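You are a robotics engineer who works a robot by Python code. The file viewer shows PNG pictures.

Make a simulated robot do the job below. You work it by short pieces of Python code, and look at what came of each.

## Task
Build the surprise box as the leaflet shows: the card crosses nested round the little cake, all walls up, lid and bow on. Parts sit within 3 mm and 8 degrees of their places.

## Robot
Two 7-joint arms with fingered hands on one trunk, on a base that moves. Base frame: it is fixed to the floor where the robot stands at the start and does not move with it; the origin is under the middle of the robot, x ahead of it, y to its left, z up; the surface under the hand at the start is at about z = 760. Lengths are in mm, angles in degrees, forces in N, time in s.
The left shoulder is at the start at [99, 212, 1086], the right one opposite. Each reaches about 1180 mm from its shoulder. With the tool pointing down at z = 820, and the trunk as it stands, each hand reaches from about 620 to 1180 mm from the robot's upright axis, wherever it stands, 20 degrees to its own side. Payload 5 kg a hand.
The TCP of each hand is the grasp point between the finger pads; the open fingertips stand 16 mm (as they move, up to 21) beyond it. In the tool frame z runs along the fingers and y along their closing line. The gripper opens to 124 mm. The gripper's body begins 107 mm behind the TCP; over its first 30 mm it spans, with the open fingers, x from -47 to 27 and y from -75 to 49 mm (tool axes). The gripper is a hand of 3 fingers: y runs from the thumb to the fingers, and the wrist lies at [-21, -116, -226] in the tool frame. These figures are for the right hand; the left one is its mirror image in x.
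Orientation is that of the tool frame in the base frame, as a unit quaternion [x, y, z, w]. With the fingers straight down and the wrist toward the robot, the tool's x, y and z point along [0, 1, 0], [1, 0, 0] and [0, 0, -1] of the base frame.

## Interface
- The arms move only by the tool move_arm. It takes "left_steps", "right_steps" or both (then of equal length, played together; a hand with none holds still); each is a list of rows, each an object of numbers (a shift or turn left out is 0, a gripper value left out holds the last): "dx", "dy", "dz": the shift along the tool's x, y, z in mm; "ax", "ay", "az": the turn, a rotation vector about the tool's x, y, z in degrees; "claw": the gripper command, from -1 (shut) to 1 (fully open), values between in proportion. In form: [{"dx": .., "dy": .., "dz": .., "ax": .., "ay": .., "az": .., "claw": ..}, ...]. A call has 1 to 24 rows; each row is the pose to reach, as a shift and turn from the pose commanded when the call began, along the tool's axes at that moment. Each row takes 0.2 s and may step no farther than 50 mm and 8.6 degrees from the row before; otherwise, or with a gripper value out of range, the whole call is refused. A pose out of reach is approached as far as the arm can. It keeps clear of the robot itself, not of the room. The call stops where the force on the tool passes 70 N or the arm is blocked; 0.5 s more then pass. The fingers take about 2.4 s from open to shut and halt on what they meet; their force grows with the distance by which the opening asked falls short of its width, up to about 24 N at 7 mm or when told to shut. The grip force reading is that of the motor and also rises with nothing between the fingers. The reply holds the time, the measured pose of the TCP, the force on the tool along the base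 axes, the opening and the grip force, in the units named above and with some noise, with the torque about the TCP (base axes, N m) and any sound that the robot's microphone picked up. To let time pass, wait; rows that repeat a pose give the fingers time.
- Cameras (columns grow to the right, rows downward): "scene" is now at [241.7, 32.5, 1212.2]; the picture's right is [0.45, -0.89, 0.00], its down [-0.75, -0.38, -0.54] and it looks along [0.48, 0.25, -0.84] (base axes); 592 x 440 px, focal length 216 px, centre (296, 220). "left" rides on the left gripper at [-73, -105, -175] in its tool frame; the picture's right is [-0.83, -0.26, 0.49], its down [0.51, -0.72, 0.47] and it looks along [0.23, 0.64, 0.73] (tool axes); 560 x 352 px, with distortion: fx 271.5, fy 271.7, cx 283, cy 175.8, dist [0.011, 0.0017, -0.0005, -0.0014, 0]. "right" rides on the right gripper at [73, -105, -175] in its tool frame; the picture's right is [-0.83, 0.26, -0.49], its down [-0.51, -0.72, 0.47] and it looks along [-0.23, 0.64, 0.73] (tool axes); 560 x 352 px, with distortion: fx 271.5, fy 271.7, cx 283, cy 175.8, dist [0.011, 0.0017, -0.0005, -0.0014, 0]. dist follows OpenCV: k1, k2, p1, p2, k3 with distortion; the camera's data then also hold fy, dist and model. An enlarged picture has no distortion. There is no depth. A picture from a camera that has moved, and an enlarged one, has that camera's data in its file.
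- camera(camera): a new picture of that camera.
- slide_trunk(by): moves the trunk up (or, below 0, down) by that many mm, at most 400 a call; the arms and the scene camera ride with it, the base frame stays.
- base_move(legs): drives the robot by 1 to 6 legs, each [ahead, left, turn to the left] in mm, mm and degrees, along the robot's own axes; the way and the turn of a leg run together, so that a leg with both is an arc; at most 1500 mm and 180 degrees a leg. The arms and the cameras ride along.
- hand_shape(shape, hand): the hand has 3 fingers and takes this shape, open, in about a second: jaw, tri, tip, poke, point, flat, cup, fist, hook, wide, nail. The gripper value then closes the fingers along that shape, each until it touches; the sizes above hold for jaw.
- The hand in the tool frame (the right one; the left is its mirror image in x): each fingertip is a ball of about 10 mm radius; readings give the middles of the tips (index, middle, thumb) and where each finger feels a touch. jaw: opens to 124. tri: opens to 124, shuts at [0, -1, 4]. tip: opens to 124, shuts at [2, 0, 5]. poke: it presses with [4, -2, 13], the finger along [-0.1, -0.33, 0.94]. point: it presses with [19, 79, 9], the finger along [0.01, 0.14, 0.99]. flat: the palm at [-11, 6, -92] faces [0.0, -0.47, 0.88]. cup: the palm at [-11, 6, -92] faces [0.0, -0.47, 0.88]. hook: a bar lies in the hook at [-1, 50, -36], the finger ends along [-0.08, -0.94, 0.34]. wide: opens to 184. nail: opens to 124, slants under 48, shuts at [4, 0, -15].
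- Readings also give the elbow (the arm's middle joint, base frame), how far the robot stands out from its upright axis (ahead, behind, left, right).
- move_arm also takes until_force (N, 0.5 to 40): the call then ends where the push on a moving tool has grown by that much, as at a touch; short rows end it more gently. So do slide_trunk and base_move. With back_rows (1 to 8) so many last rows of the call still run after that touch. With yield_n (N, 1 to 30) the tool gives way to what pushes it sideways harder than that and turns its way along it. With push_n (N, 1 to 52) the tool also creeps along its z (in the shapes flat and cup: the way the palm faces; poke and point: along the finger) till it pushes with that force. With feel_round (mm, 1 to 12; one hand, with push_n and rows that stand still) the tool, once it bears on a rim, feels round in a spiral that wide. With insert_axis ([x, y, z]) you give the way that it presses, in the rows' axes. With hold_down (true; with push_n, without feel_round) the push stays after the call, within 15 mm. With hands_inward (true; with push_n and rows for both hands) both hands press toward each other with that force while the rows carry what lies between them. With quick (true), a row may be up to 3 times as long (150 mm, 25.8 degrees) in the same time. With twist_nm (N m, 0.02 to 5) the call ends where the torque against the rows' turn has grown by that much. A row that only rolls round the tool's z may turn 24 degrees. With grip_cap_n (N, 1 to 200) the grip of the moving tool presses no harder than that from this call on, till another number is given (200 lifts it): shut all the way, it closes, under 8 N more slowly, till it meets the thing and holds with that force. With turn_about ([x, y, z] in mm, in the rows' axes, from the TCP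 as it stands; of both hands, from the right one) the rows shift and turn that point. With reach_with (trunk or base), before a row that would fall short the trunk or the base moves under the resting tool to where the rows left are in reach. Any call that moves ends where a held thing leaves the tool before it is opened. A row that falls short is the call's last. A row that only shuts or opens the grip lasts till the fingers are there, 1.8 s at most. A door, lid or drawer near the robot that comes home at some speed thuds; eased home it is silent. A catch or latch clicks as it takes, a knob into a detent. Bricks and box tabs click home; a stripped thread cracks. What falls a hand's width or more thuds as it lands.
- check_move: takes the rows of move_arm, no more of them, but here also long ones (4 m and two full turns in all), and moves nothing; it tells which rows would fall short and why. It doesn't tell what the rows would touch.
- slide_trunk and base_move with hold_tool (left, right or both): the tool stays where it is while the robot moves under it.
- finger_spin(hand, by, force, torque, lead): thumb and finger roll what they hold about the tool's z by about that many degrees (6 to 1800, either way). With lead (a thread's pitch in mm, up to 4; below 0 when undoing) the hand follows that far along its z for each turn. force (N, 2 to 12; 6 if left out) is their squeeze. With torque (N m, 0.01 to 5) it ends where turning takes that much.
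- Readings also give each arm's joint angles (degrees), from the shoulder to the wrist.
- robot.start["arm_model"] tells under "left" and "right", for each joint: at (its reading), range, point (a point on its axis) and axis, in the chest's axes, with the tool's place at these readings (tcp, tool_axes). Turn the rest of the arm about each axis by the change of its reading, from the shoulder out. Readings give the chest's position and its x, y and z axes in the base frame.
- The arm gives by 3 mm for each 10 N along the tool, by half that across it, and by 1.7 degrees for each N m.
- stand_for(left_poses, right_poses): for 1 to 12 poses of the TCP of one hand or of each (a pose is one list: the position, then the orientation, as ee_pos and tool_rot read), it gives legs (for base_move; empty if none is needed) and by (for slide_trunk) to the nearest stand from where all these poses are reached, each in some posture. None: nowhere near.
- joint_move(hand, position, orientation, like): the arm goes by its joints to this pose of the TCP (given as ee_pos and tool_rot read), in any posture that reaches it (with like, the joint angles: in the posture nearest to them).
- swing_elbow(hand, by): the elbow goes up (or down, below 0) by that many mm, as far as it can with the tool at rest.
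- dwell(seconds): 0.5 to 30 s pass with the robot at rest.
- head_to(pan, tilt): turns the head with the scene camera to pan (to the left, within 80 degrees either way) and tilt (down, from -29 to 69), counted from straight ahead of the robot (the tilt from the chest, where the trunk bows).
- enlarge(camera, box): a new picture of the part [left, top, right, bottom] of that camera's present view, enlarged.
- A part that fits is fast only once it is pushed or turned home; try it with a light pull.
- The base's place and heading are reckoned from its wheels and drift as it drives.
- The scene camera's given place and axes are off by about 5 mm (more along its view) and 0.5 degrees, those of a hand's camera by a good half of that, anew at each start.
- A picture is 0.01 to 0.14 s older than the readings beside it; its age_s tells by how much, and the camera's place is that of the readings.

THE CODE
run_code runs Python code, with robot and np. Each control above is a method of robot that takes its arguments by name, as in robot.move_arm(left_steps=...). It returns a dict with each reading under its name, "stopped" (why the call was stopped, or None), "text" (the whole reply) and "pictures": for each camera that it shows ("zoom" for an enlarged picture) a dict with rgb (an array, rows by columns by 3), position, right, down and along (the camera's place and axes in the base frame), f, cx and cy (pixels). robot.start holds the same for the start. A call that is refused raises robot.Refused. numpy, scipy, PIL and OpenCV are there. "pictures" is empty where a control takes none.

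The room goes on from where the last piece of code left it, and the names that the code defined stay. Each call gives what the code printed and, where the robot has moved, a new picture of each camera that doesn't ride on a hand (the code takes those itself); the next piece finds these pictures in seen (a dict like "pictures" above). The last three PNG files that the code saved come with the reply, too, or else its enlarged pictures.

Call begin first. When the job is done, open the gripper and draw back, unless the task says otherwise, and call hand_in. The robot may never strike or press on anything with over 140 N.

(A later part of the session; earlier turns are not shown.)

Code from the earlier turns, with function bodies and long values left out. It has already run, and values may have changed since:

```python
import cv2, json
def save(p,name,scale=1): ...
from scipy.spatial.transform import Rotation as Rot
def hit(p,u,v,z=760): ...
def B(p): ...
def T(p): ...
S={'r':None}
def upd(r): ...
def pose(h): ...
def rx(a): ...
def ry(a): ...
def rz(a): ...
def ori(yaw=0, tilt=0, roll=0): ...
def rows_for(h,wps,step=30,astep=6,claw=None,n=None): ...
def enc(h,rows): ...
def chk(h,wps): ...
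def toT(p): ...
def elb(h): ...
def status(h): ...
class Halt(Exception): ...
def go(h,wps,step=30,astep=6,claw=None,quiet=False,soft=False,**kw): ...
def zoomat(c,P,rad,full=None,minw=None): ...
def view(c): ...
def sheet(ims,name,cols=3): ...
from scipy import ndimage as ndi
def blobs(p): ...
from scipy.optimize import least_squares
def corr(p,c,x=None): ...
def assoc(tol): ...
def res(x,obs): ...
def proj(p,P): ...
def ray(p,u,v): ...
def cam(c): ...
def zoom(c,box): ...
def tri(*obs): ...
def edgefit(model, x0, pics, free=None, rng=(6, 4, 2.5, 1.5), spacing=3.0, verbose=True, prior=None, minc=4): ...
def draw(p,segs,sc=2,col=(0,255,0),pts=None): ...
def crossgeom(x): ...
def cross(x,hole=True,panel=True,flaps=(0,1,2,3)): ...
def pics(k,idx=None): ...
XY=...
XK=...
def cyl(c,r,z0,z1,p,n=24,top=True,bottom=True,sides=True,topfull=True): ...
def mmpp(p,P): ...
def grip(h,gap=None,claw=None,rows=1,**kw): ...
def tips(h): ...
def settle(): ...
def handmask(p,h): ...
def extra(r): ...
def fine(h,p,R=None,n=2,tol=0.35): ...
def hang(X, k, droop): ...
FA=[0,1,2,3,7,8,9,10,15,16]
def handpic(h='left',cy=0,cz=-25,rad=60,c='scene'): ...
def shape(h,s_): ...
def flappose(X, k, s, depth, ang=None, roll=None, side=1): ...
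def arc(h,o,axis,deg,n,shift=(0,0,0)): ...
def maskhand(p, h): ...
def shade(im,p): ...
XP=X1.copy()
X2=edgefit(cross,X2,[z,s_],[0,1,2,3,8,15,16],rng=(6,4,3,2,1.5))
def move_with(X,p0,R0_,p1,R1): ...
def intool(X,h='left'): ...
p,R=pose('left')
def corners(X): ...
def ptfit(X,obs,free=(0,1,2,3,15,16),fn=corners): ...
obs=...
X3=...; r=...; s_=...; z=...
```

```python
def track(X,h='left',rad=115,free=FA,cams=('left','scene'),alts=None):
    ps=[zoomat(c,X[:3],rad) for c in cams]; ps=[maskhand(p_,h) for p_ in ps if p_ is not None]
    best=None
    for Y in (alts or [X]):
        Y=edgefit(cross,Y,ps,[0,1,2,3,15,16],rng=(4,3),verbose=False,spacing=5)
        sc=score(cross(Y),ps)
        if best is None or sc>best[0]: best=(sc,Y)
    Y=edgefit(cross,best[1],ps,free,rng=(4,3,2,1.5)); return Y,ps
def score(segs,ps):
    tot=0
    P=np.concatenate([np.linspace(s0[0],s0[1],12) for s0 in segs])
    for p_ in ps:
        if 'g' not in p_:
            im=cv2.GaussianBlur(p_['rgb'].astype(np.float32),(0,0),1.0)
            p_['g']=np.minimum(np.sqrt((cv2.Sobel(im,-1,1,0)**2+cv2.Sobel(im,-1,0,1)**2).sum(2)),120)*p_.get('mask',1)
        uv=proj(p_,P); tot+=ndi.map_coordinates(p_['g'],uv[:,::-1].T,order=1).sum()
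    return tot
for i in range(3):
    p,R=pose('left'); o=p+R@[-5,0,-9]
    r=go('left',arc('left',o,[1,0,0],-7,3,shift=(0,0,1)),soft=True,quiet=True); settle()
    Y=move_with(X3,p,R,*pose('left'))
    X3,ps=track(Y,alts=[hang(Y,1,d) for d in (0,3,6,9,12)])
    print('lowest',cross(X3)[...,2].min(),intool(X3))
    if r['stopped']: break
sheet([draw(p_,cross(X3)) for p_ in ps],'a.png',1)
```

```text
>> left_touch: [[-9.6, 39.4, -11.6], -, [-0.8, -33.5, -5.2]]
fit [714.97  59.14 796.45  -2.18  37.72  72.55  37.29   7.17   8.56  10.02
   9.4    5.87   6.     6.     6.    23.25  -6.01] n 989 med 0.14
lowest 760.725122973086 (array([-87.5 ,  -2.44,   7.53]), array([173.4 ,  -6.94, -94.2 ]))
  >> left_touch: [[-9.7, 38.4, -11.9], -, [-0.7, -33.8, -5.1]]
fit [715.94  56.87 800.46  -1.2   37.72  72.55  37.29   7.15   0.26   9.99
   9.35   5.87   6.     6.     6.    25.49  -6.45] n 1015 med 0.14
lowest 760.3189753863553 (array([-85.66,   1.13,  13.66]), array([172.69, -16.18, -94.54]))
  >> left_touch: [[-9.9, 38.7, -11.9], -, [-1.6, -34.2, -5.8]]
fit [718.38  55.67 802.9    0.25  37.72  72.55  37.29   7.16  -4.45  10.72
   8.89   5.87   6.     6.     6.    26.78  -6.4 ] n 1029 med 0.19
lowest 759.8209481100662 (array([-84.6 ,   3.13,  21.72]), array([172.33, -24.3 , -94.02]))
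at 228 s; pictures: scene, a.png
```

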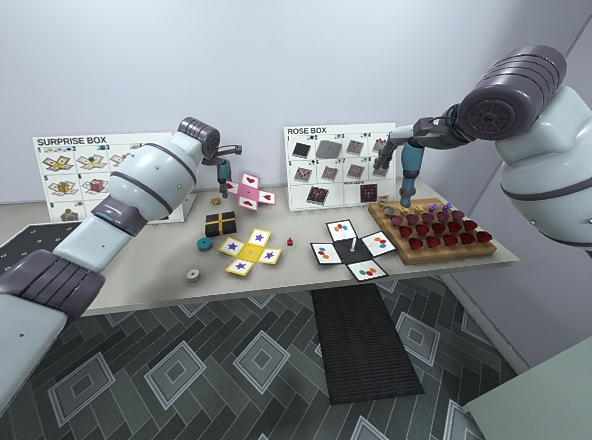

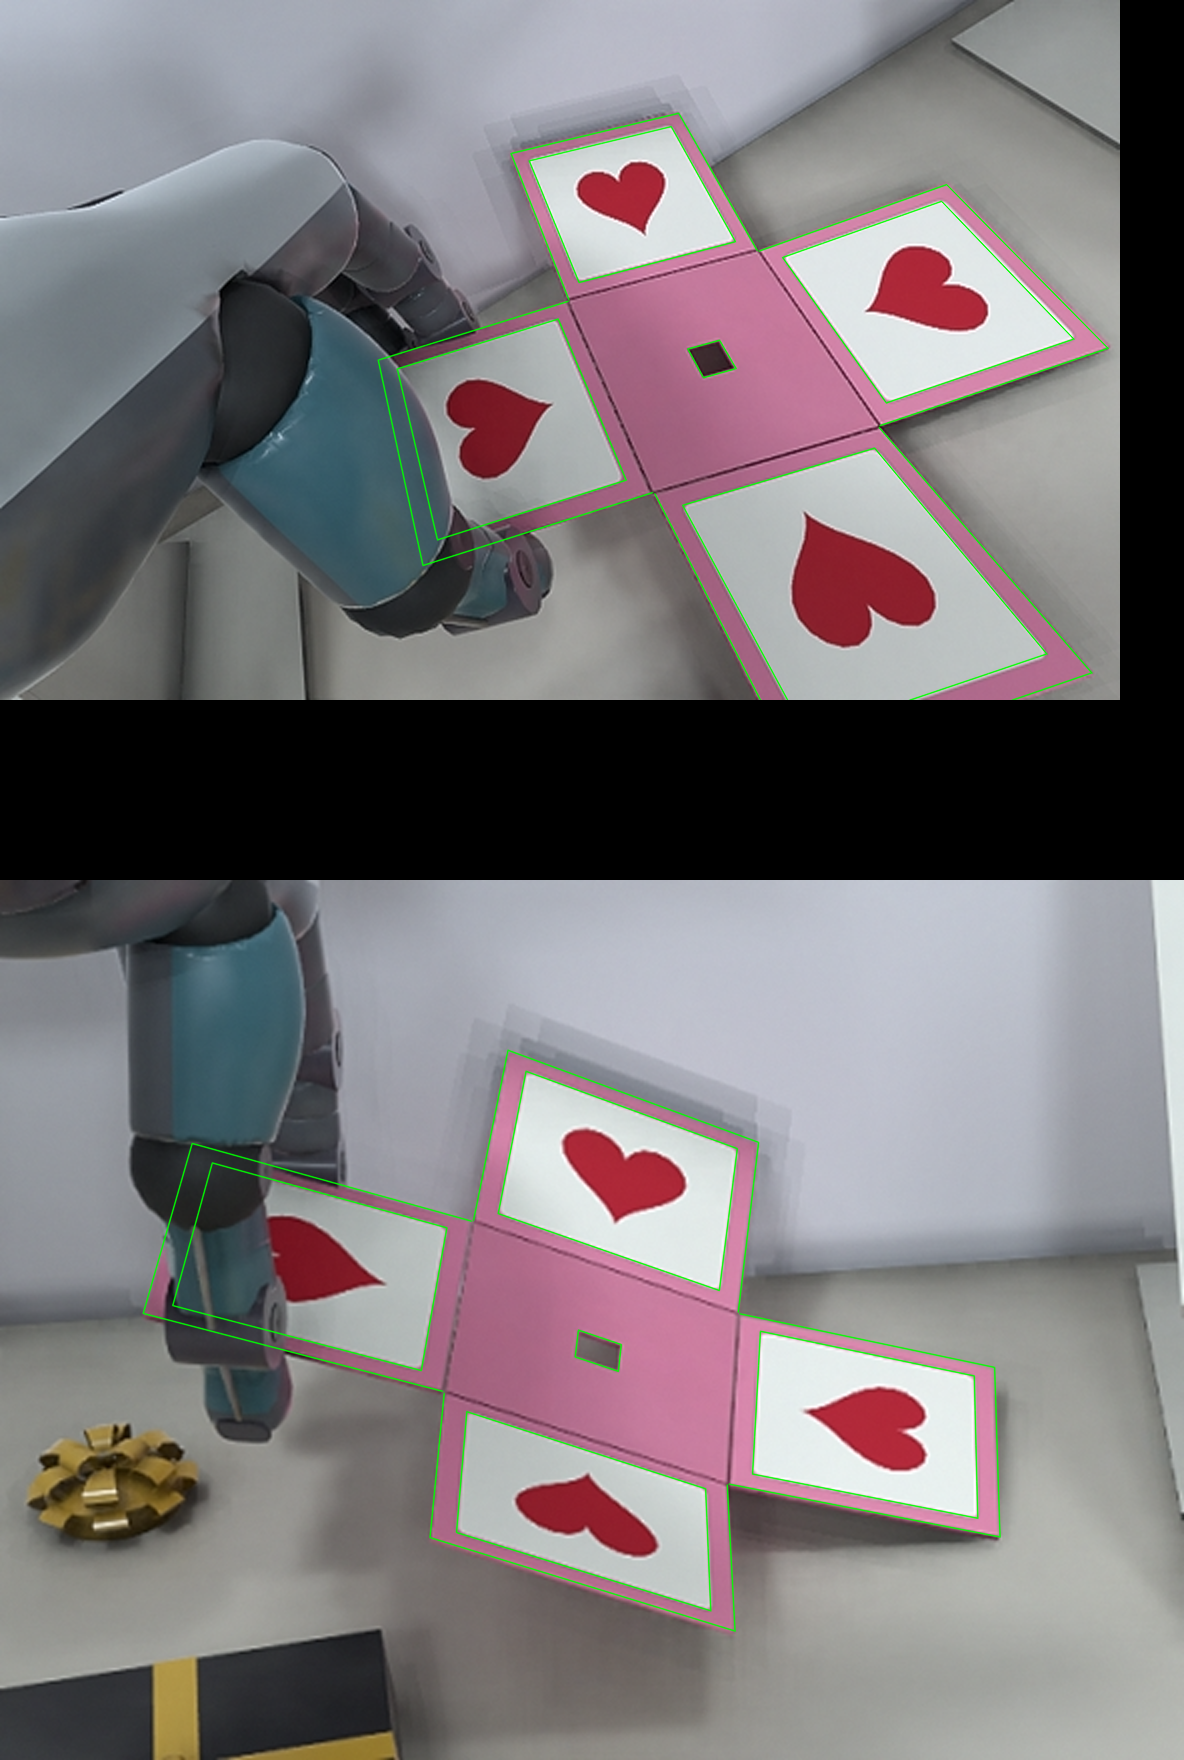

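```python
r=grip('left',claw=-1,rows=2,grip_cap_n=22); status('left'); print(r['left_fingertips'])
X3,ps=track(X3,alts=[hang(X3,1,d) for d in (-4,0,3)]); print('lowest',cross(X3)[...,2].min(),intool(X3))
def pivot(X,o,deg,axis=(1,0,0)):
    Q=Rot.from_rotvec(np.radians(deg)*np.array(axis)).as_matrix(); return move_with(X,o,np.eye(3),o,Q)
p,R=pose('left'); o=p+R@[-5,0,-9]
r=go('left',arc('left',o,[1,0,0],-3,4,shift=(0,0,12)),soft=True,quiet=True); settle()
Y=move_with(X3,p,R,*pose('left'))
X3,ps=track(Y,alts=[pivot(Y,o+[0,0,12],d) for d in (0,2,4,6,8)]); print('lowest',cross(X3)[...,2].min(),intool(X3))
r=upd(robot.dwell(seconds=2)); extra(r); status('left')
X3,ps=track(X3); print('lowest',cross(X3)[...,2].min(),intool(X3))
sheet([draw(p_,cross(X3)) for p_ in ps],'a.png',1)
```

```text
>> left_touch: [[-10.4, 40.0, -13.2], [13.8, 40.6, -22.7], [-1.1, -34.2, -6.7]]
left t 228.8 p [713.41 139.22 827.9 ] z [-0.    0.04 -1.  ] y [ 1.    0.02 -0.  ] F [ 1.07 -0.56  0.5 ] gap 51.7 gf 22.2 elb [225. 352. 924.] J [103.7, 22.2, -48.1, 68.6, 35.0, -79.3, 31.4] stop: None
[[-7.8, 36.4, 4.0], [15.4, 27.4, 4.1], [-0.4, -38.2, 3.5]]
fit [718.07  56.08 803.53  -0.15  37.72  72.55  37.29   7.15  -4.98  10.13
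   9.32   5.87   6.     6.     6.    27.15  -6.52] n 1025 med 0.17
lowest 760.2838091572169 (array([-84.08,   2.88,  21.21]), array([172.17, -24.66, -94.54]))
  >> left_touch: [[-11.1, 40.7, -14.6], [14.2, 40.6, -23.6], [-0.4, -33.8, -7.1]]
fit [716.16  54.19 818.85  -0.4   37.72  72.55  37.29   6.91  -5.4    9.98
   8.76   5.87   6.     6.     6.    26.05  -6.29] n 1019 med 0.26
lowest 777.0298691852228 (array([-84.31,  -0.37,  24.28]), array([171.64, -26.81, -95.11]))
  >> left_touch: [[-10.8, 39.4, -13.9], [14.7, 40.7, -23.9], [-2.2, -33.9, -7.0]]
left t 232.4 p [714.81 138.95 841.5 ] z [-0.01 -0.02 -1.  ] y [ 1.    0.02 -0.01] F [-0.26 -0.11  0.5 ] gap 50.4 gf 22.4 elb [227. 355. 928.] J [103.8, 22.4, -46.2, 68.3, 37.3, -79.3, 31.1] stop: None
fit [716.31  54.19 818.8   -0.39  37.72  72.55  37.29   6.93  -5.44   9.93
   8.88   5.87   6.     6.     6.    26.1   -6.26] n 1022 med 0.25
lowest 777.0533795344427 (array([-84.32,  -0.21,  24.33]), array([171.66, -26.86, -95.09]))
at 232 s; pictures: scene, a.png
```

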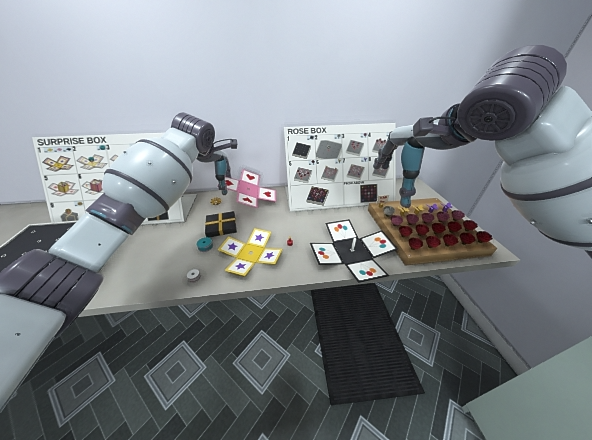

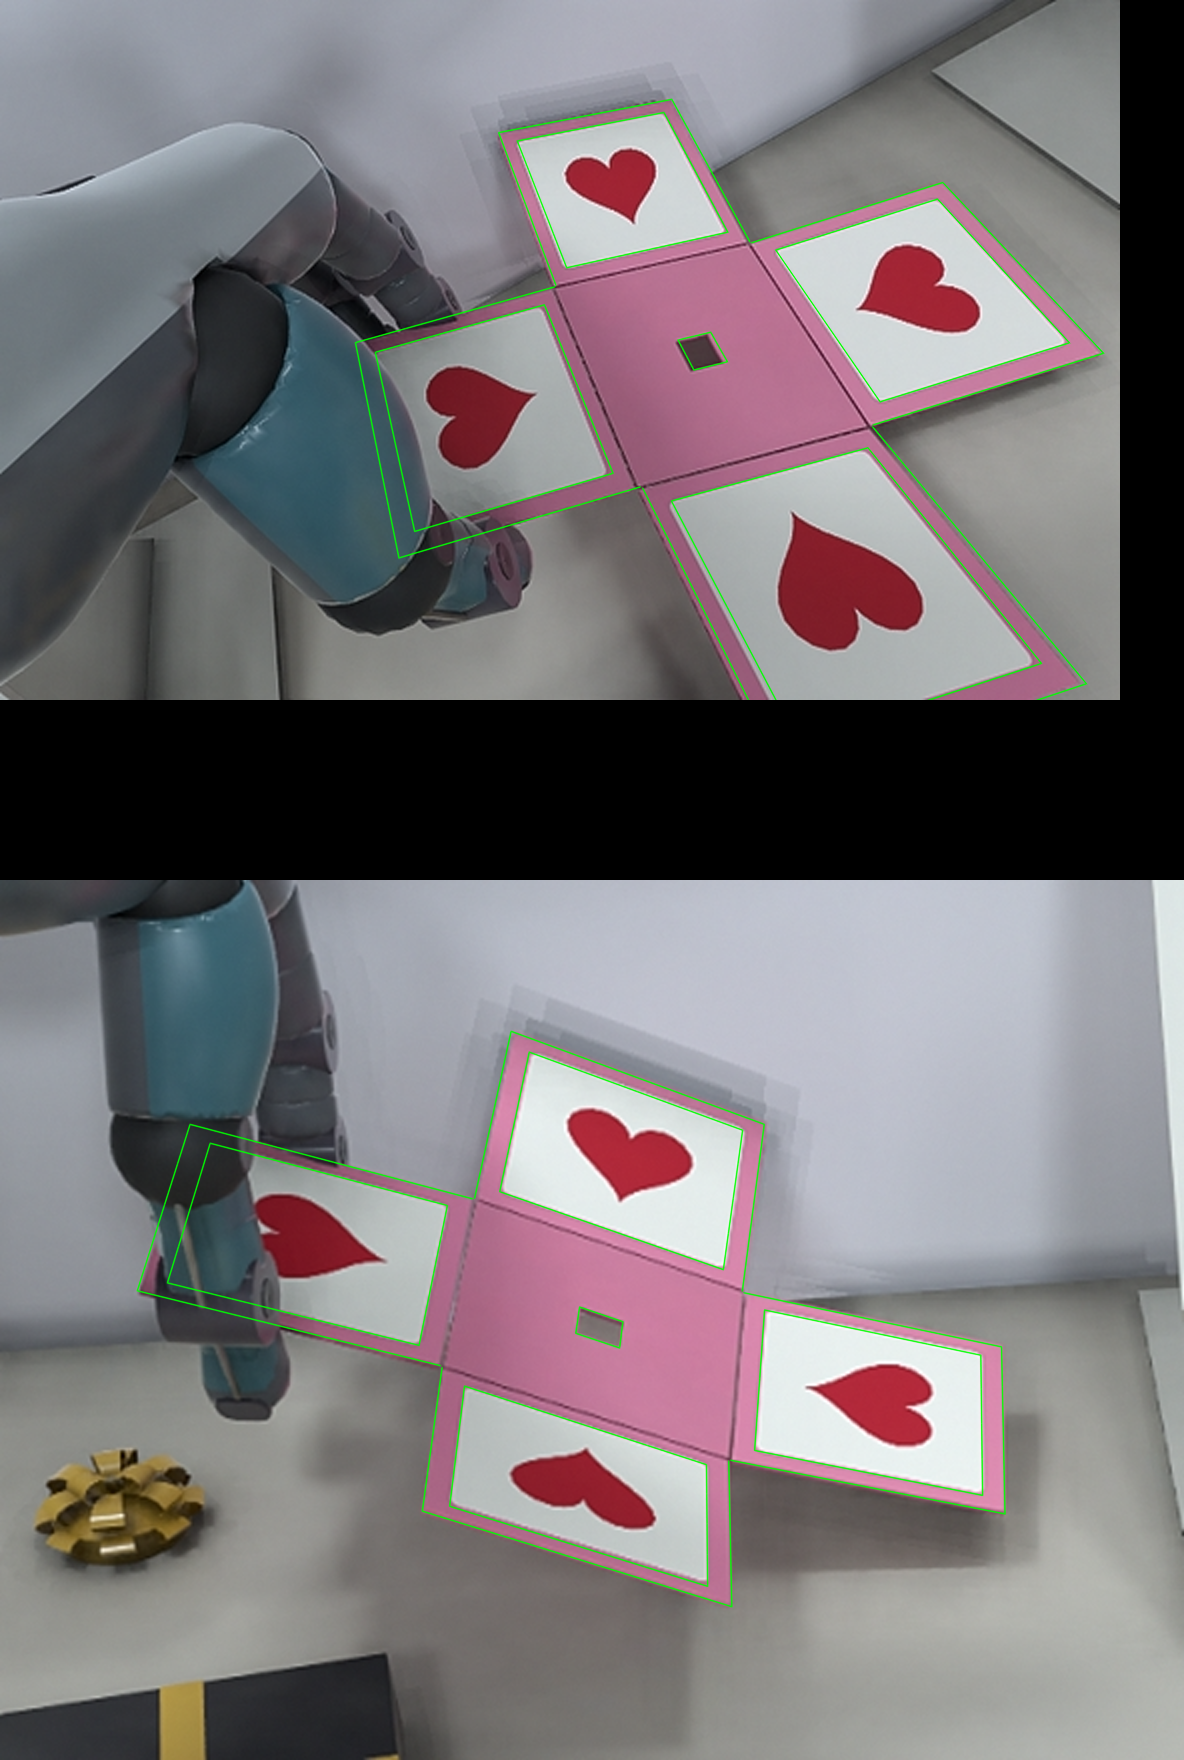

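```python
def handfor(X,cgoal,Rgoal,h='left'):
    p,R=pose(h); c,Rc,_=crossgeom(X); Q=Rgoal@Rc.T; return np.array(cgoal)+Q@(p-c), Q@R
W=[handfor(X3,[700,54,870],rx(20)@ry(-4)),handfor(X3,[560,20,880],rz(3)@rx(14)@ry(-3)),handfor(X3,[470,-150,880],rz(6)@rx(12)@ry(-2)),handfor(X3,[402,-260,865],rz(6)@rx(12)@ry(-2))]
print(W[-1]); print(chk('left',W+[handfor(X3,[402,-260,790],rz(6)@rx(12)@ry(-2))]))
```

```text
(array([ 389.52, -173.15,  866.49]), array([[-0.16,  0.99, -0.05],
       [ 0.95,  0.15, -0.27],
       [-0.26, -0.09, -0.96]]))
every row is in reach
left fingertips at the last pose, as now bent (base frame): [[461.0, 4.0, 782.0], [439.0, 18.0, 779.0], [393.0, -28.0, 788.0]]
at 232 s; pictures: scene
```

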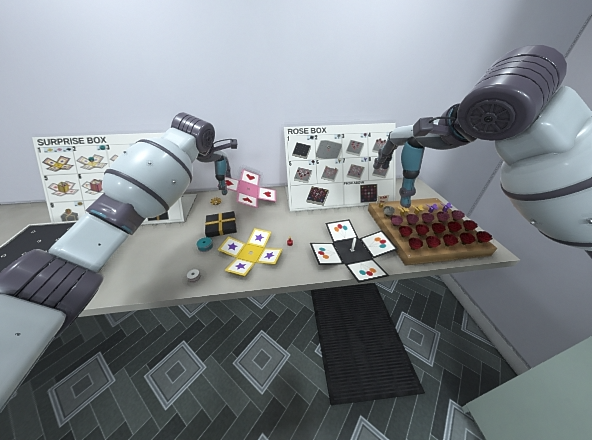

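```python
p,R=pose('left')
for w in W: go('left',[w],step=12,astep=2)
settle()
Y=move_with(X3,p,R,*pose('left'))
X3,ps=track(Y,cams=('left','scene','right')); print('lowest',cross(X3)[...,2].min(),intool(X3))
sheet([draw(p_,np.r_[cross(X3),cross(XK,panel=False)],sc=1) for p_ in ps],'a.png',2)
```

```text
>> left_touch: [[-8.6, 39.9, -15.2], [14.3, 40.2, -24.6], [-2.4, -34.2, -7.0]]
left t 233.6 p [695.99 141.18 883.  ] z [-0.04 -0.12 -0.99] y [ 1.    0.04 -0.05] F [0.22 0.01 0.  ] gap 50.4 gf 22.4 elb [224. 368. 935.] J [104.6, 24.0, -42.9, 71.1, 42.5, -83.0, 33.3] stop: None
  >> left_touch: [[-10.6, 39.9, -15.2], [14.1, 39.1, -26.0], [-2.4, -33.5, -8.0]]
left t 236.7 p [551.64 106.96 883.  ] z [-0.04 -0.23 -0.97] y [ 0.99  0.09 -0.06] F [-1.42 -0.27 -0.9 ] gap 49.5 gf 21.5 elb [165. 428. 877.] J [94.0, 31.9, -39.0, 100.1, 44.6, -92.7, 51.7] stop: None
  >> left_touch: [[-9.8, 39.8, -15.0], -, [-2.3, -33.7, -8.2]]
left t 240.5 p [457.75 -63.83 881.3 ] z [-0.05 -0.27 -0.96] y [ 0.99  0.14 -0.09] F [ 0.45 -0.73 -0.9 ] gap 49.3 gf 22.1 elb [198. 332. 850.] J [93.9, 19.6, -46.1, 110.1, 36.8, -104.5, 71.3] stop: None
  >> left_touch: [[-9.5, 40.1, -14.9], -, [-1.7, -34.3, -7.8]]
left t 243.2 p [ 391.99 -172.69  867.1 ] z [-0.04 -0.27 -0.96] y [ 0.99  0.15 -0.08] F [-0.83 -0.41 -0.4 ] gap 49.3 gf 22.0 elb [224. 268. 862.] J [97.2, 12.3, -57.2, 112.6, 34.4, -107.3, 84.7] stop: None
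fit [ 405.46 -257.21  861.94    5.86   37.72   72.55   37.29    6.9    -5.14
   10.53   13.53    5.87    6.      6.      6.     15.77   -0.93] n 1320 med 0.34
lowest 847.5790038362175 (array([-80.99,   1.68,  27.32]), array([170.7 , -30.61, -95.58]))
at 244 s; pictures: scene, a.png
```

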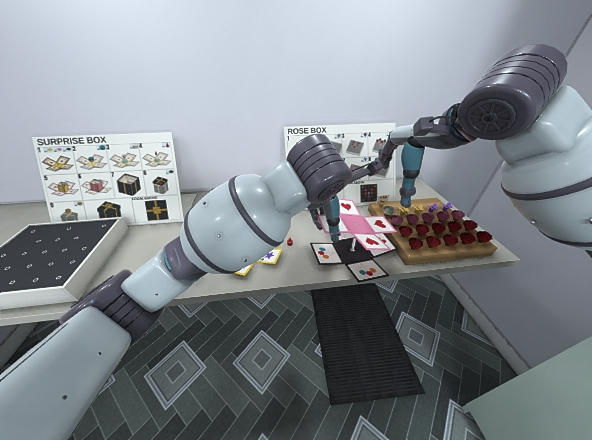

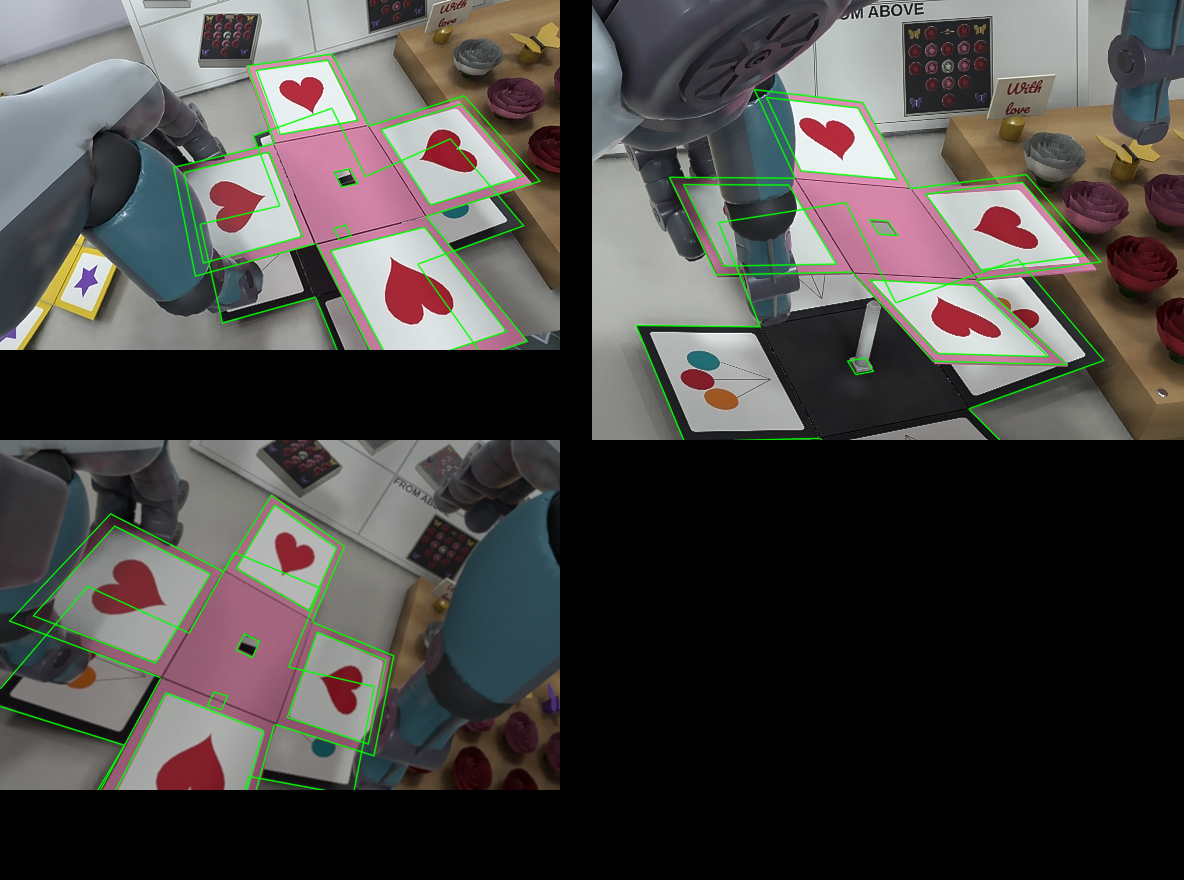

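```python
def maskcross(p,X,grow=6):
    c,R,fl=crossgeom(X); a,h,w=X[4:7]; H,W=p['rgb'].shape[:2]; m=np.ones((H,W),np.uint8)
    for Q in [corners(X)]+[np.array([o+t*w,o+t*w+d*h,o-t*w+d*h,o-t*w]) for o,d,t in fl]:
        uv=proj(p,Q).astype(np.int32); cv2.fillConvexPoly(m,uv,0); cv2.polylines(m,[uv],True,0,grow*2)
    q=dict(p); q.pop('g',None); q['mask']=(m>0)&p.get('mask',True); return q
def both(X,XK,cams=('scene','right'),alts=None):
    X,ps=track(X,cams=cams,rad=135,alts=alts,free=[0,1,2,3,15,16,8])
    K=edgefit(lambda x:cross(x,hole=False),XK,[maskcross(p_,X) for p_ in ps],[0,1,3],rng=(3,2,1.5))
    return X,K,ps
X3[10]=8.8
X3,K,ps=both(X3,XK)
p,R=pose('left')
w=handfor(X3,[K[0],K[1],816],rz(K[3])@rx(13)@ry(-1)); go('left',[w],step=10,astep=2); settle()
Y=move_with(X3,p,R,*pose('left'))
X3,K,ps=both(Y,K); print('offset',X3[:3]-K[:3])
top=np.array([K[0],K[1],807.2])
zs=[zoomat(c,top,28) for c in ('left','scene','right')]
sheet([draw(p_,cross(X3),sc=1,pts=[top]) for p_ in zs]+[draw(ps[0],np.r_[cross(X3),cross(K,panel=False)],sc=1)],'a.png',2)
```

```text
fit [ 406.08 -257.62  861.48    6.16   37.72   72.55   37.29    6.9    -3.47
   10.53    8.8     5.87    6.      6.      6.     15.66   -1.01] n 898 med 0.19
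fit [ 402.46 -260.18  760.68    5.89   44.59   80.65   44.31   13.29   13.74
   14.25   13.74    5.5     6.      6.      6.      0.      0.  ] n 475 med 0.15
  >> left_touch: [[-10.7, 39.5, -14.5], [12.7, 41.2, -27.5], [-1.0, -33.1, -8.3]]
left t 245.1 p [ 388.34 -175.38  817.6 ] z [-0.07 -0.32 -0.95] y [ 0.98  0.14 -0.12] F [0.32 1.27 0.4 ] gap 49.7 gf 21.9 elb [201. 280. 830.] J [92.6, 13.8, -58.2, 112.5, 32.7, -102.5, 85.4] stop: None
fit [ 402.24 -259.83  812.59    5.52   37.72   72.55   37.29    6.9    -3.89
   10.53    8.8     5.87    6.      6.      6.     15.11    1.34] n 899 med 0.15
fit [ 402.39 -260.28  760.68    5.92   44.59   80.65   44.31   13.29   13.74
   14.25   13.74    5.5     6.      6.      6.      0.      0.  ] n 417 med 0.18
offset [-0.15  0.44 51.91]
at 246 s; pictures: scene, a.png
```

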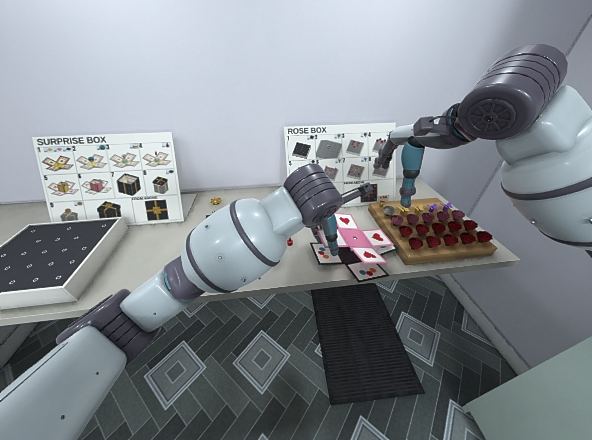

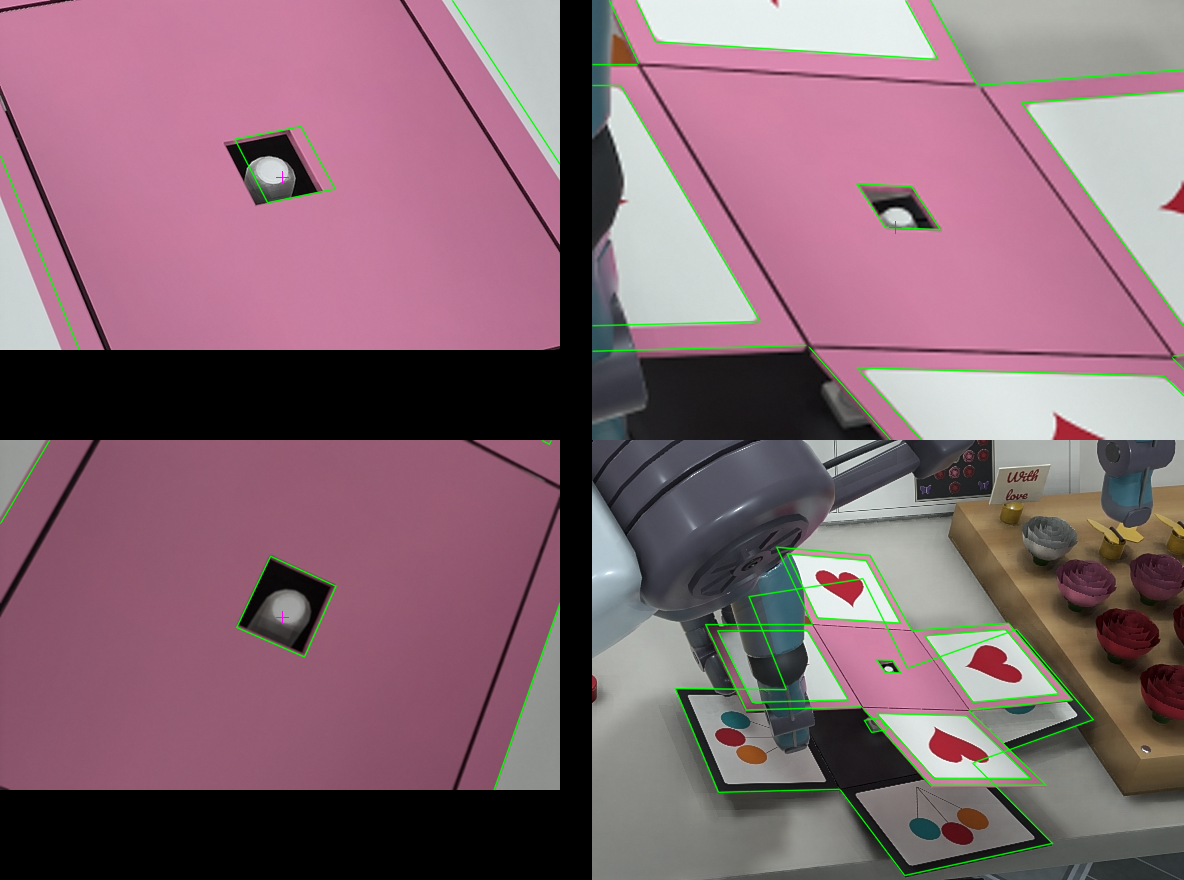

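```python
PT,e=tri((zs[1],899-592,216),(zs[2],291,607-440)); print(PT,e,X3[:3])
p,R=pose('left'); d=PT-X3[:3]
r=go('left',[(p+[d[0]*0.7,d[1]*0.7,-18],R)],step=2,until_force=2.5); settle()
Y=move_with(X3,p,R,*pose('left'))
X3,K,ps=both(Y,K); print('offset',X3[:3]-K[:3],tips('left'))
zs=[zoomat(c,X3[:3],40) for c in ('left','scene','right')]
sheet([draw(p_,None,sc=1) for p_ in zs]+[draw(ps[0],np.r_[cross(X3),cross(K,panel=False)],sc=1)],'a.png',2)
```

```text
[ 403.42 -260.77  809.26] [0.29, 0.29] [ 402.24 -259.83  812.59]
  >> left_touch: [[-9.4, 40.2, -15.3], [12.8, 40.4, -27.5], [-0.8, -33.7, -7.8]]
left t 248.1 p [ 387.52 -175.03  800.3 ] z [-0.07 -0.32 -0.95] y [ 0.98  0.14 -0.12] F [-0.09  0.04 -1.4 ] gap 49.7 gf 22.1 elb [196. 283. 822.] J [91.3, 14.2, -58.9, 112.3, 31.5, -101.0, 85.2] stop: None
fit [ 402.72 -259.51  794.84    5.59   37.72   72.55   37.29    6.9    -3.83
   10.53    8.8     5.87    6.      6.      6.     14.89    1.33] n 891 med 0.14
fit [ 402.3  -260.33  760.68    5.91   44.59   80.65   44.31   13.29   13.74
   14.25   13.74    5.5     6.      6.      6.      0.      0.  ] n 463 med 0.17
offset [ 0.41  0.82 34.16] [[ 426.06 -179.28  793.45]
 [ 407.93 -158.2   790.3 ]
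 [ 350.82 -181.16  802.46]]
at 249 s; pictures: scene, a.png
```

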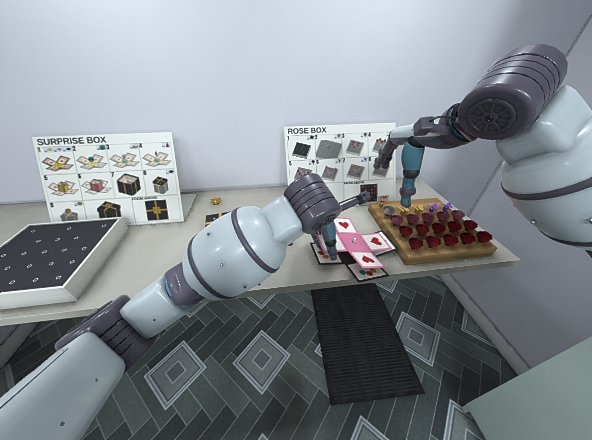

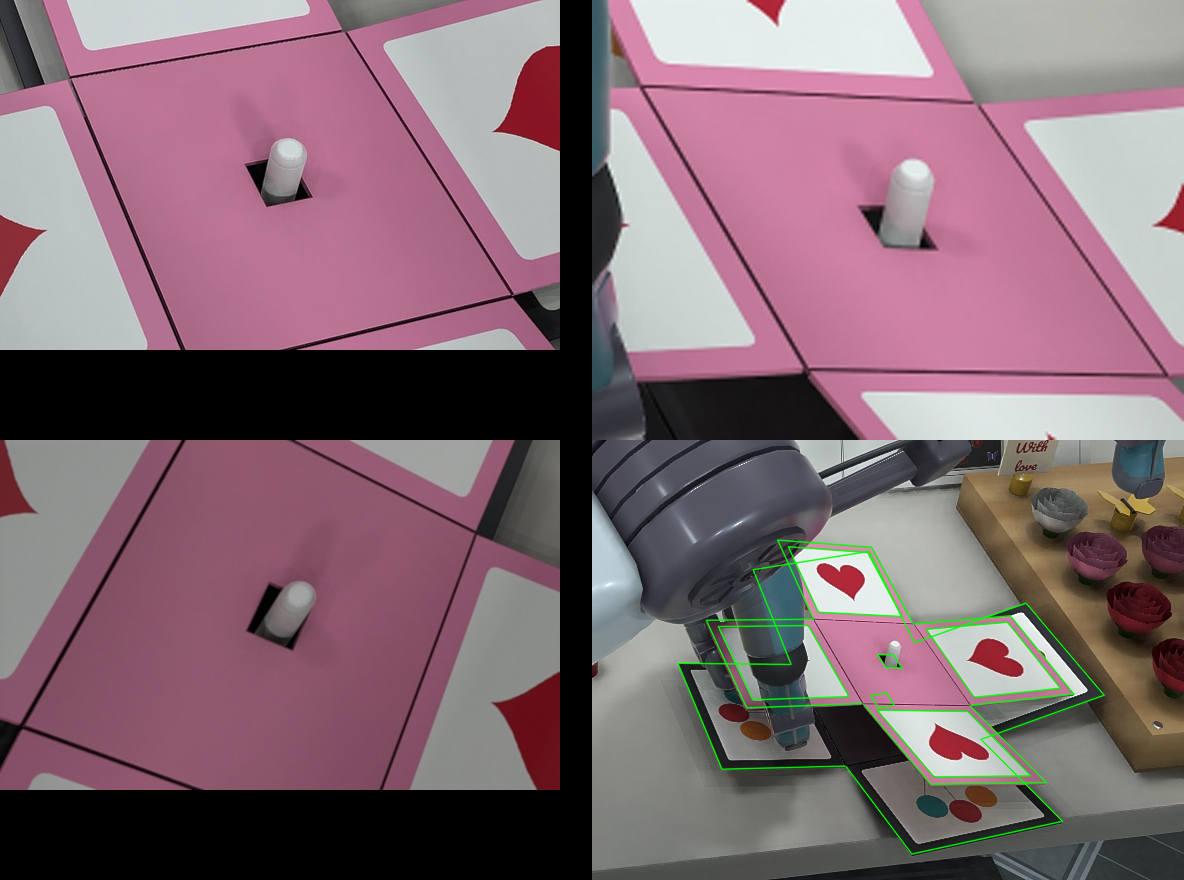

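```python
def flapframe(X,k):
    o,d,t=crossgeom(X)[2][k]; return o,np.stack([d,t,np.cross(d,t)],1)
def hand_for_flap(Xnow,Xgoal,k,h='left'):
    p,R=pose(h); o0,F0=flapframe(Xnow,k); o1,F1=flapframe(Xgoal,k); Q=F1@F0.T; return o1+Q@(p-o0),Q@R
G=X3.copy(); G[0:2]=K[0]+0.5,K[1]-0.2; G[2]=778; G[3]=K[3]; G[15]=1; G[16]=0; G[8]=23
ws=[hand_for_flap(X3,X3+(G-X3)*t,1) for t in np.linspace(0,1,9)[1:]]
p,R=pose('left'); ft=np.array(S['r']['left_fingertips']); print(ws[-1][0]+ft@ws[-1][1].T)
r=go('left',ws,step=3,astep=2,until_force=3); settle()
X3,K,ps=both(G,K); print('offset',X3[:3]-K[:3],tips('left'))
zs=[zoomat(c,X3[:3],40) for c in ('left','scene','right')]
sheet([draw(p_,None,sc=1) for p_ in zs]+[draw(ps[0],np.r_[cross(X3),cross(K,panel=False)],sc=1)],'a.png',2)
```

```text
[[ 425.62 -177.5   776.93]
 [ 407.41 -156.37  778.95]
 [ 350.62 -181.79  787.03]]
  >> left_touch: [[-10.4, 39.6, -16.1], [14.4, 41.3, -26.1], [-1.3, -33.2, -7.9]]
left t 250.7 p [ 388.21 -174.67  787.4 ] z [-0.09 -0.09 -0.99] y [ 0.98  0.17 -0.11] F [-0.06  0.89 -0.4 ] gap 49.7 gf 22.0 elb [234. 265. 883.] J [101.2, 12.5, -70.2, 107.0, 36.5, -106.2, 87.9] stop: None
fit [ 402.02 -260.42  777.82    4.53   37.72   72.55   37.29    6.9    22.17
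   10.53    8.8     5.87    6.      6.      6.      1.1     0.01] n 515 med 0.45
fit [ 399.23 -260.21  760.68    5.55   44.59   80.65   44.31   13.29   13.74
   14.25   13.74    5.5     6.      6.      6.      0.      0.  ] n 327 med 0.6
offset [ 2.79 -0.2  17.14] [[ 425.83 -176.26  779.18]
 [ 409.51 -156.51  781.41]
 [ 351.47 -181.11  788.69]]
at 251 s; pictures: scene, a.png
```

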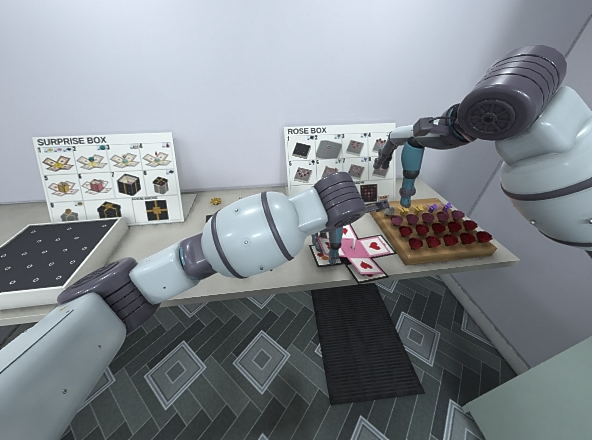

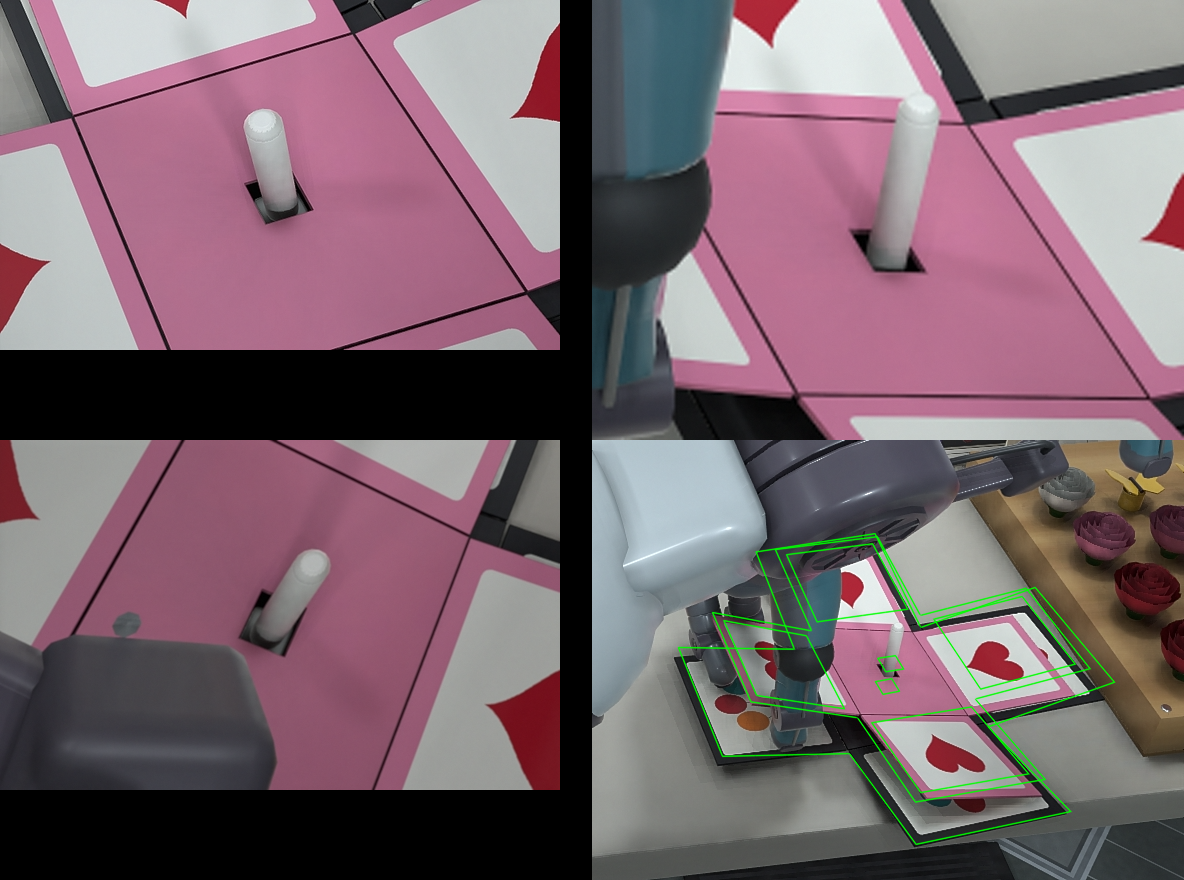

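```python
rows=[dict(claw=g/62-1) for g in (56,60,64,68,72,76,80,85,90,96,96)]
r=upd(robot.move_arm(left_steps=rows)); extra(r); status('left')
p,R=pose('left')
go('left',[(p+[0,8,30],R),(p+[-20,60,90],ori(-5,0,0))],step=12,soft=True,grip_cap_n=200); settle()
zs=[zoomat(c,[402,-260,765],130) for c in ('left','scene','right')]+[zoomat(c,[402,-260,770],25) for c in ('left','scene','right')]
sheet([draw(p_,None,sc=1) for p_ in zs],'a.png',3)
```

```text
left t 255.2 p [ 388.07 -174.5   787.  ] z [-0.09 -0.1  -0.99] y [ 0.98  0.17 -0.11] F [ 0.62 -0.59 -0.1 ] gap 95.6 gf 0.1 elb [233. 265. 885.] J [101.1, 12.6, -70.1, 107.0, 36.5, -106.2, 87.9] stop: None
left t 257.7 p [ 367.56 -115.06  876.1 ] z [ 0.01  0.   -1.  ] y [ 1.   -0.09  0.01] F [-0.88 -0.28  0.1 ] gap 95.7 gf 0.1 elb [246. 344. 981.] J [113.4, 22.1, -73.3, 118.5, 46.2, -102.0, 79.5] stop: None
at 258 s; pictures: scene, a.png
```

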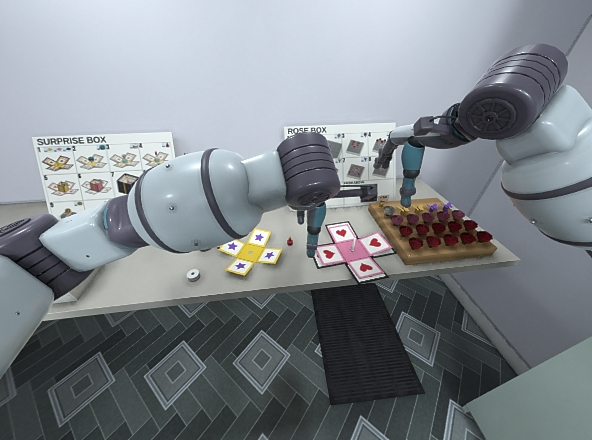

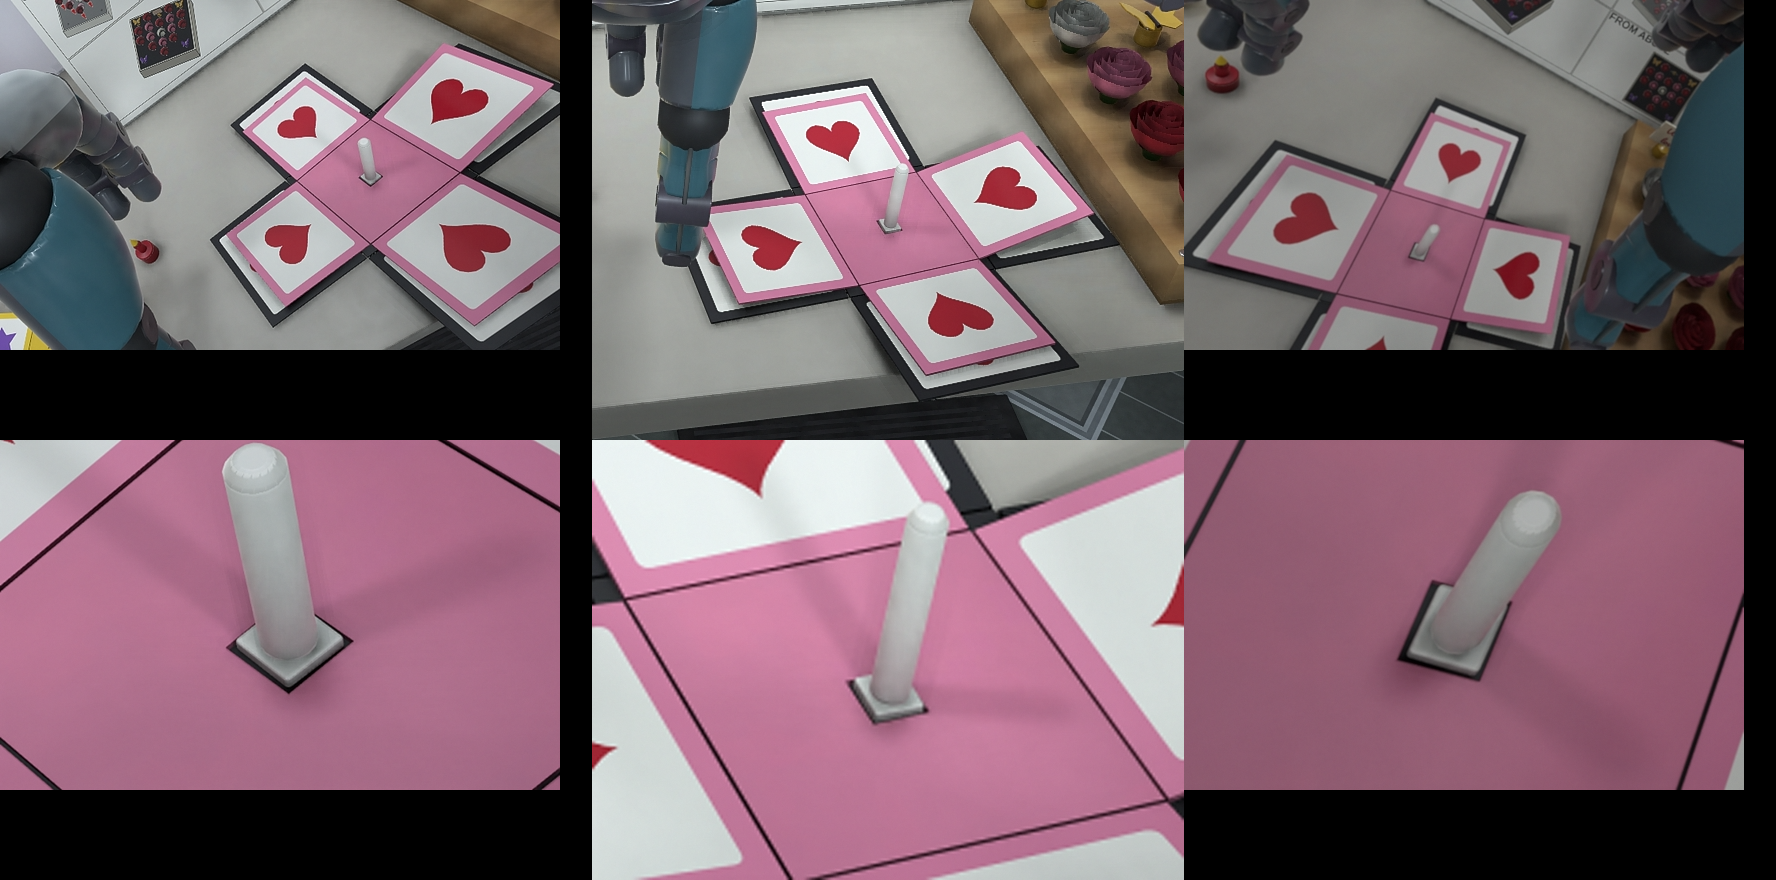

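```python
ps=[maskhand(maskhand(p_,'left'),'right') for p_ in zs[:3]]
def fitangles(X,ps,ks=(0,1,2,3),lo=0,hi=110,hole=False):
    X=X.copy()
    for k in ks:
        A=np.arange(lo,hi,1.0); sc=[]
        for a in A:
            Y=X.copy(); Y[7+k]=a; sc.append(score(cross(Y,hole=False,flaps=(k,)),ps))
        X[7+k]=A[int(np.argmax(sc))]
    return X
Y=XP.copy(); Y[:4]=[402,-260.3,762,8]
Y=fitangles(Y,ps,hi=35); print(Y[7:11])
XP=edgefit(cross,Y,ps,[0,1,2,3,7,8,9,10],rng=(3,2,1.5,1.5))
pk=[maskcross(p_,XP,3) for p_ in ps]
Y=fitangles(XK,pk,hi=16); print(Y[7:11])
XK=edgefit(lambda x:cross(x,hole=False),Y,pk,[0,1,3,7,8,9,10],rng=(3,2,1.5))
sheet([draw(p_,np.r_[cross(XP),cross(XK,panel=False)],sc=1) for p_ in ps],'a.png',3)
```

```text
[ 6.  7. 10. 14.]
fit [ 402.24 -259.75  762.31    7.67   37.72   72.55   37.29    5.53    5.89
    9.8    14.28    5.87    6.      6.      6.      0.      0.  ] n 1696 med 0.16
[ 7.  1. 10.  1.]
fit [ 402.25 -259.97  760.68    5.81   44.59   80.65   44.31    6.19    0.93
   10.12    0.01    5.5     6.      6.      6.      0.      0.  ] n 1044 med 0.2
at 258 s; pictures: a.png
```

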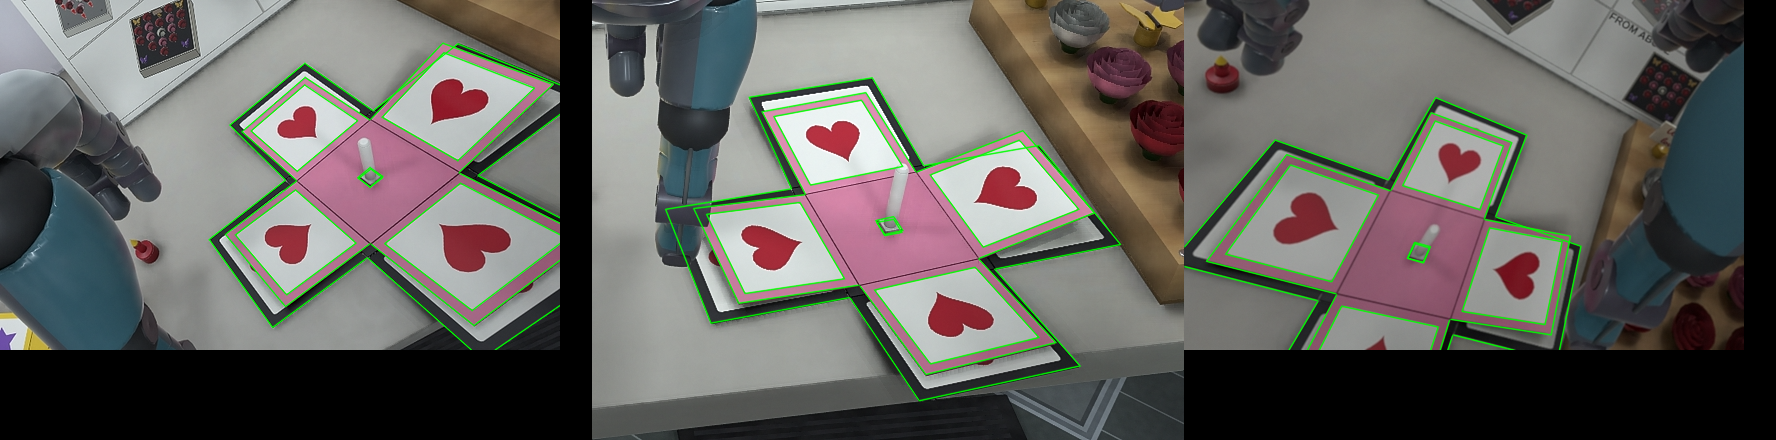

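```python
def liftpose(X,k,D,b=13,tilt=0):
    c,R,fl=crossgeom(X); o,d,t=fl[k]; n=np.array([d[0],d[1],0]); n/=np.linalg.norm(n)
    yaw=np.degrees(np.arctan2(-n[1],-n[0])); return o+n*(D/2-b)-t*0, ori(yaw,tilt,0)
pg,Rg=liftpose(XY,1,92,b=16); print(pg,Rg)
W=[([400,40,900],ori(-40,0,0)),([pg[0],pg[1],870],ori(-80,0,0)),([pg[0],pg[1],850],Rg),([pg[0],pg[1],777],Rg)]
txt=chk('left',W+[([pg[0],pg[1],800],ori(-115,-28,0))]); print(txt)
if 'every row' in txt:
    grip('left',72,rows=1)
    go('left',W[:3]); go('left',[([pg[0],pg[1],810],Rg)],step=15); settle()
    z=maskhand(zoomat('left',XY[:3],100),'left'); s_=maskhand(zoomat('scene',XY[:3],100),'left')
    X1=edgefit(cross,XY,[z],[0,1,2,3],rng=(5,4,3,2,1.5))
    tp=tips('left'); tp[:,2]=772
    sheet([draw(z,cross(X1),pts=tp,sc=1),draw(s_,cross(X1),pts=tp,sc=1)],'a.png',2)
```

```text
[460.57 100.18 759.91] [[ 0.91 -0.42  0.  ]
 [-0.42 -0.91  0.  ]
 [ 0.    0.   -1.  ]]
every row is in reach
left fingertips at the last pose, as now bent (base frame): [[374.0, 224.0, 768.0], [399.0, 222.0, 767.0], [387.0, 326.0, 823.0]]
left t 263.6 p [459.64  98.54 848.2 ] z [-0.   -0.01 -1.  ] y [-0.43 -0.9   0.01] F [-0.21 -0.24 -0.1 ] gap 72.0 gf 0.0 elb [185. 457. 971.] J [108.8, 37.1, -62.1, 84.6, 109.3, -91.8, -68.0] stop: None
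left t 264.6 p [461.19 101.68 811.2 ] z [-0.    0.01 -1.  ] y [-0.43 -0.9  -0.01] F [-0.76 -0.    0.2 ] gap 72.0 gf 0.0 elb [184. 457. 954.] J [106.5, 36.8, -62.8, 83.8, 107.1, -91.0, -69.5] stop: None
fit [435.86  45.7  759.85 -25.35  30.69  62.58  30.26  13.37  13.72  14.07
  13.9    5.93   6.     6.     6.     0.     0.  ] n 214 med 0.12
at 265 s; pictures: scene, a.png
```

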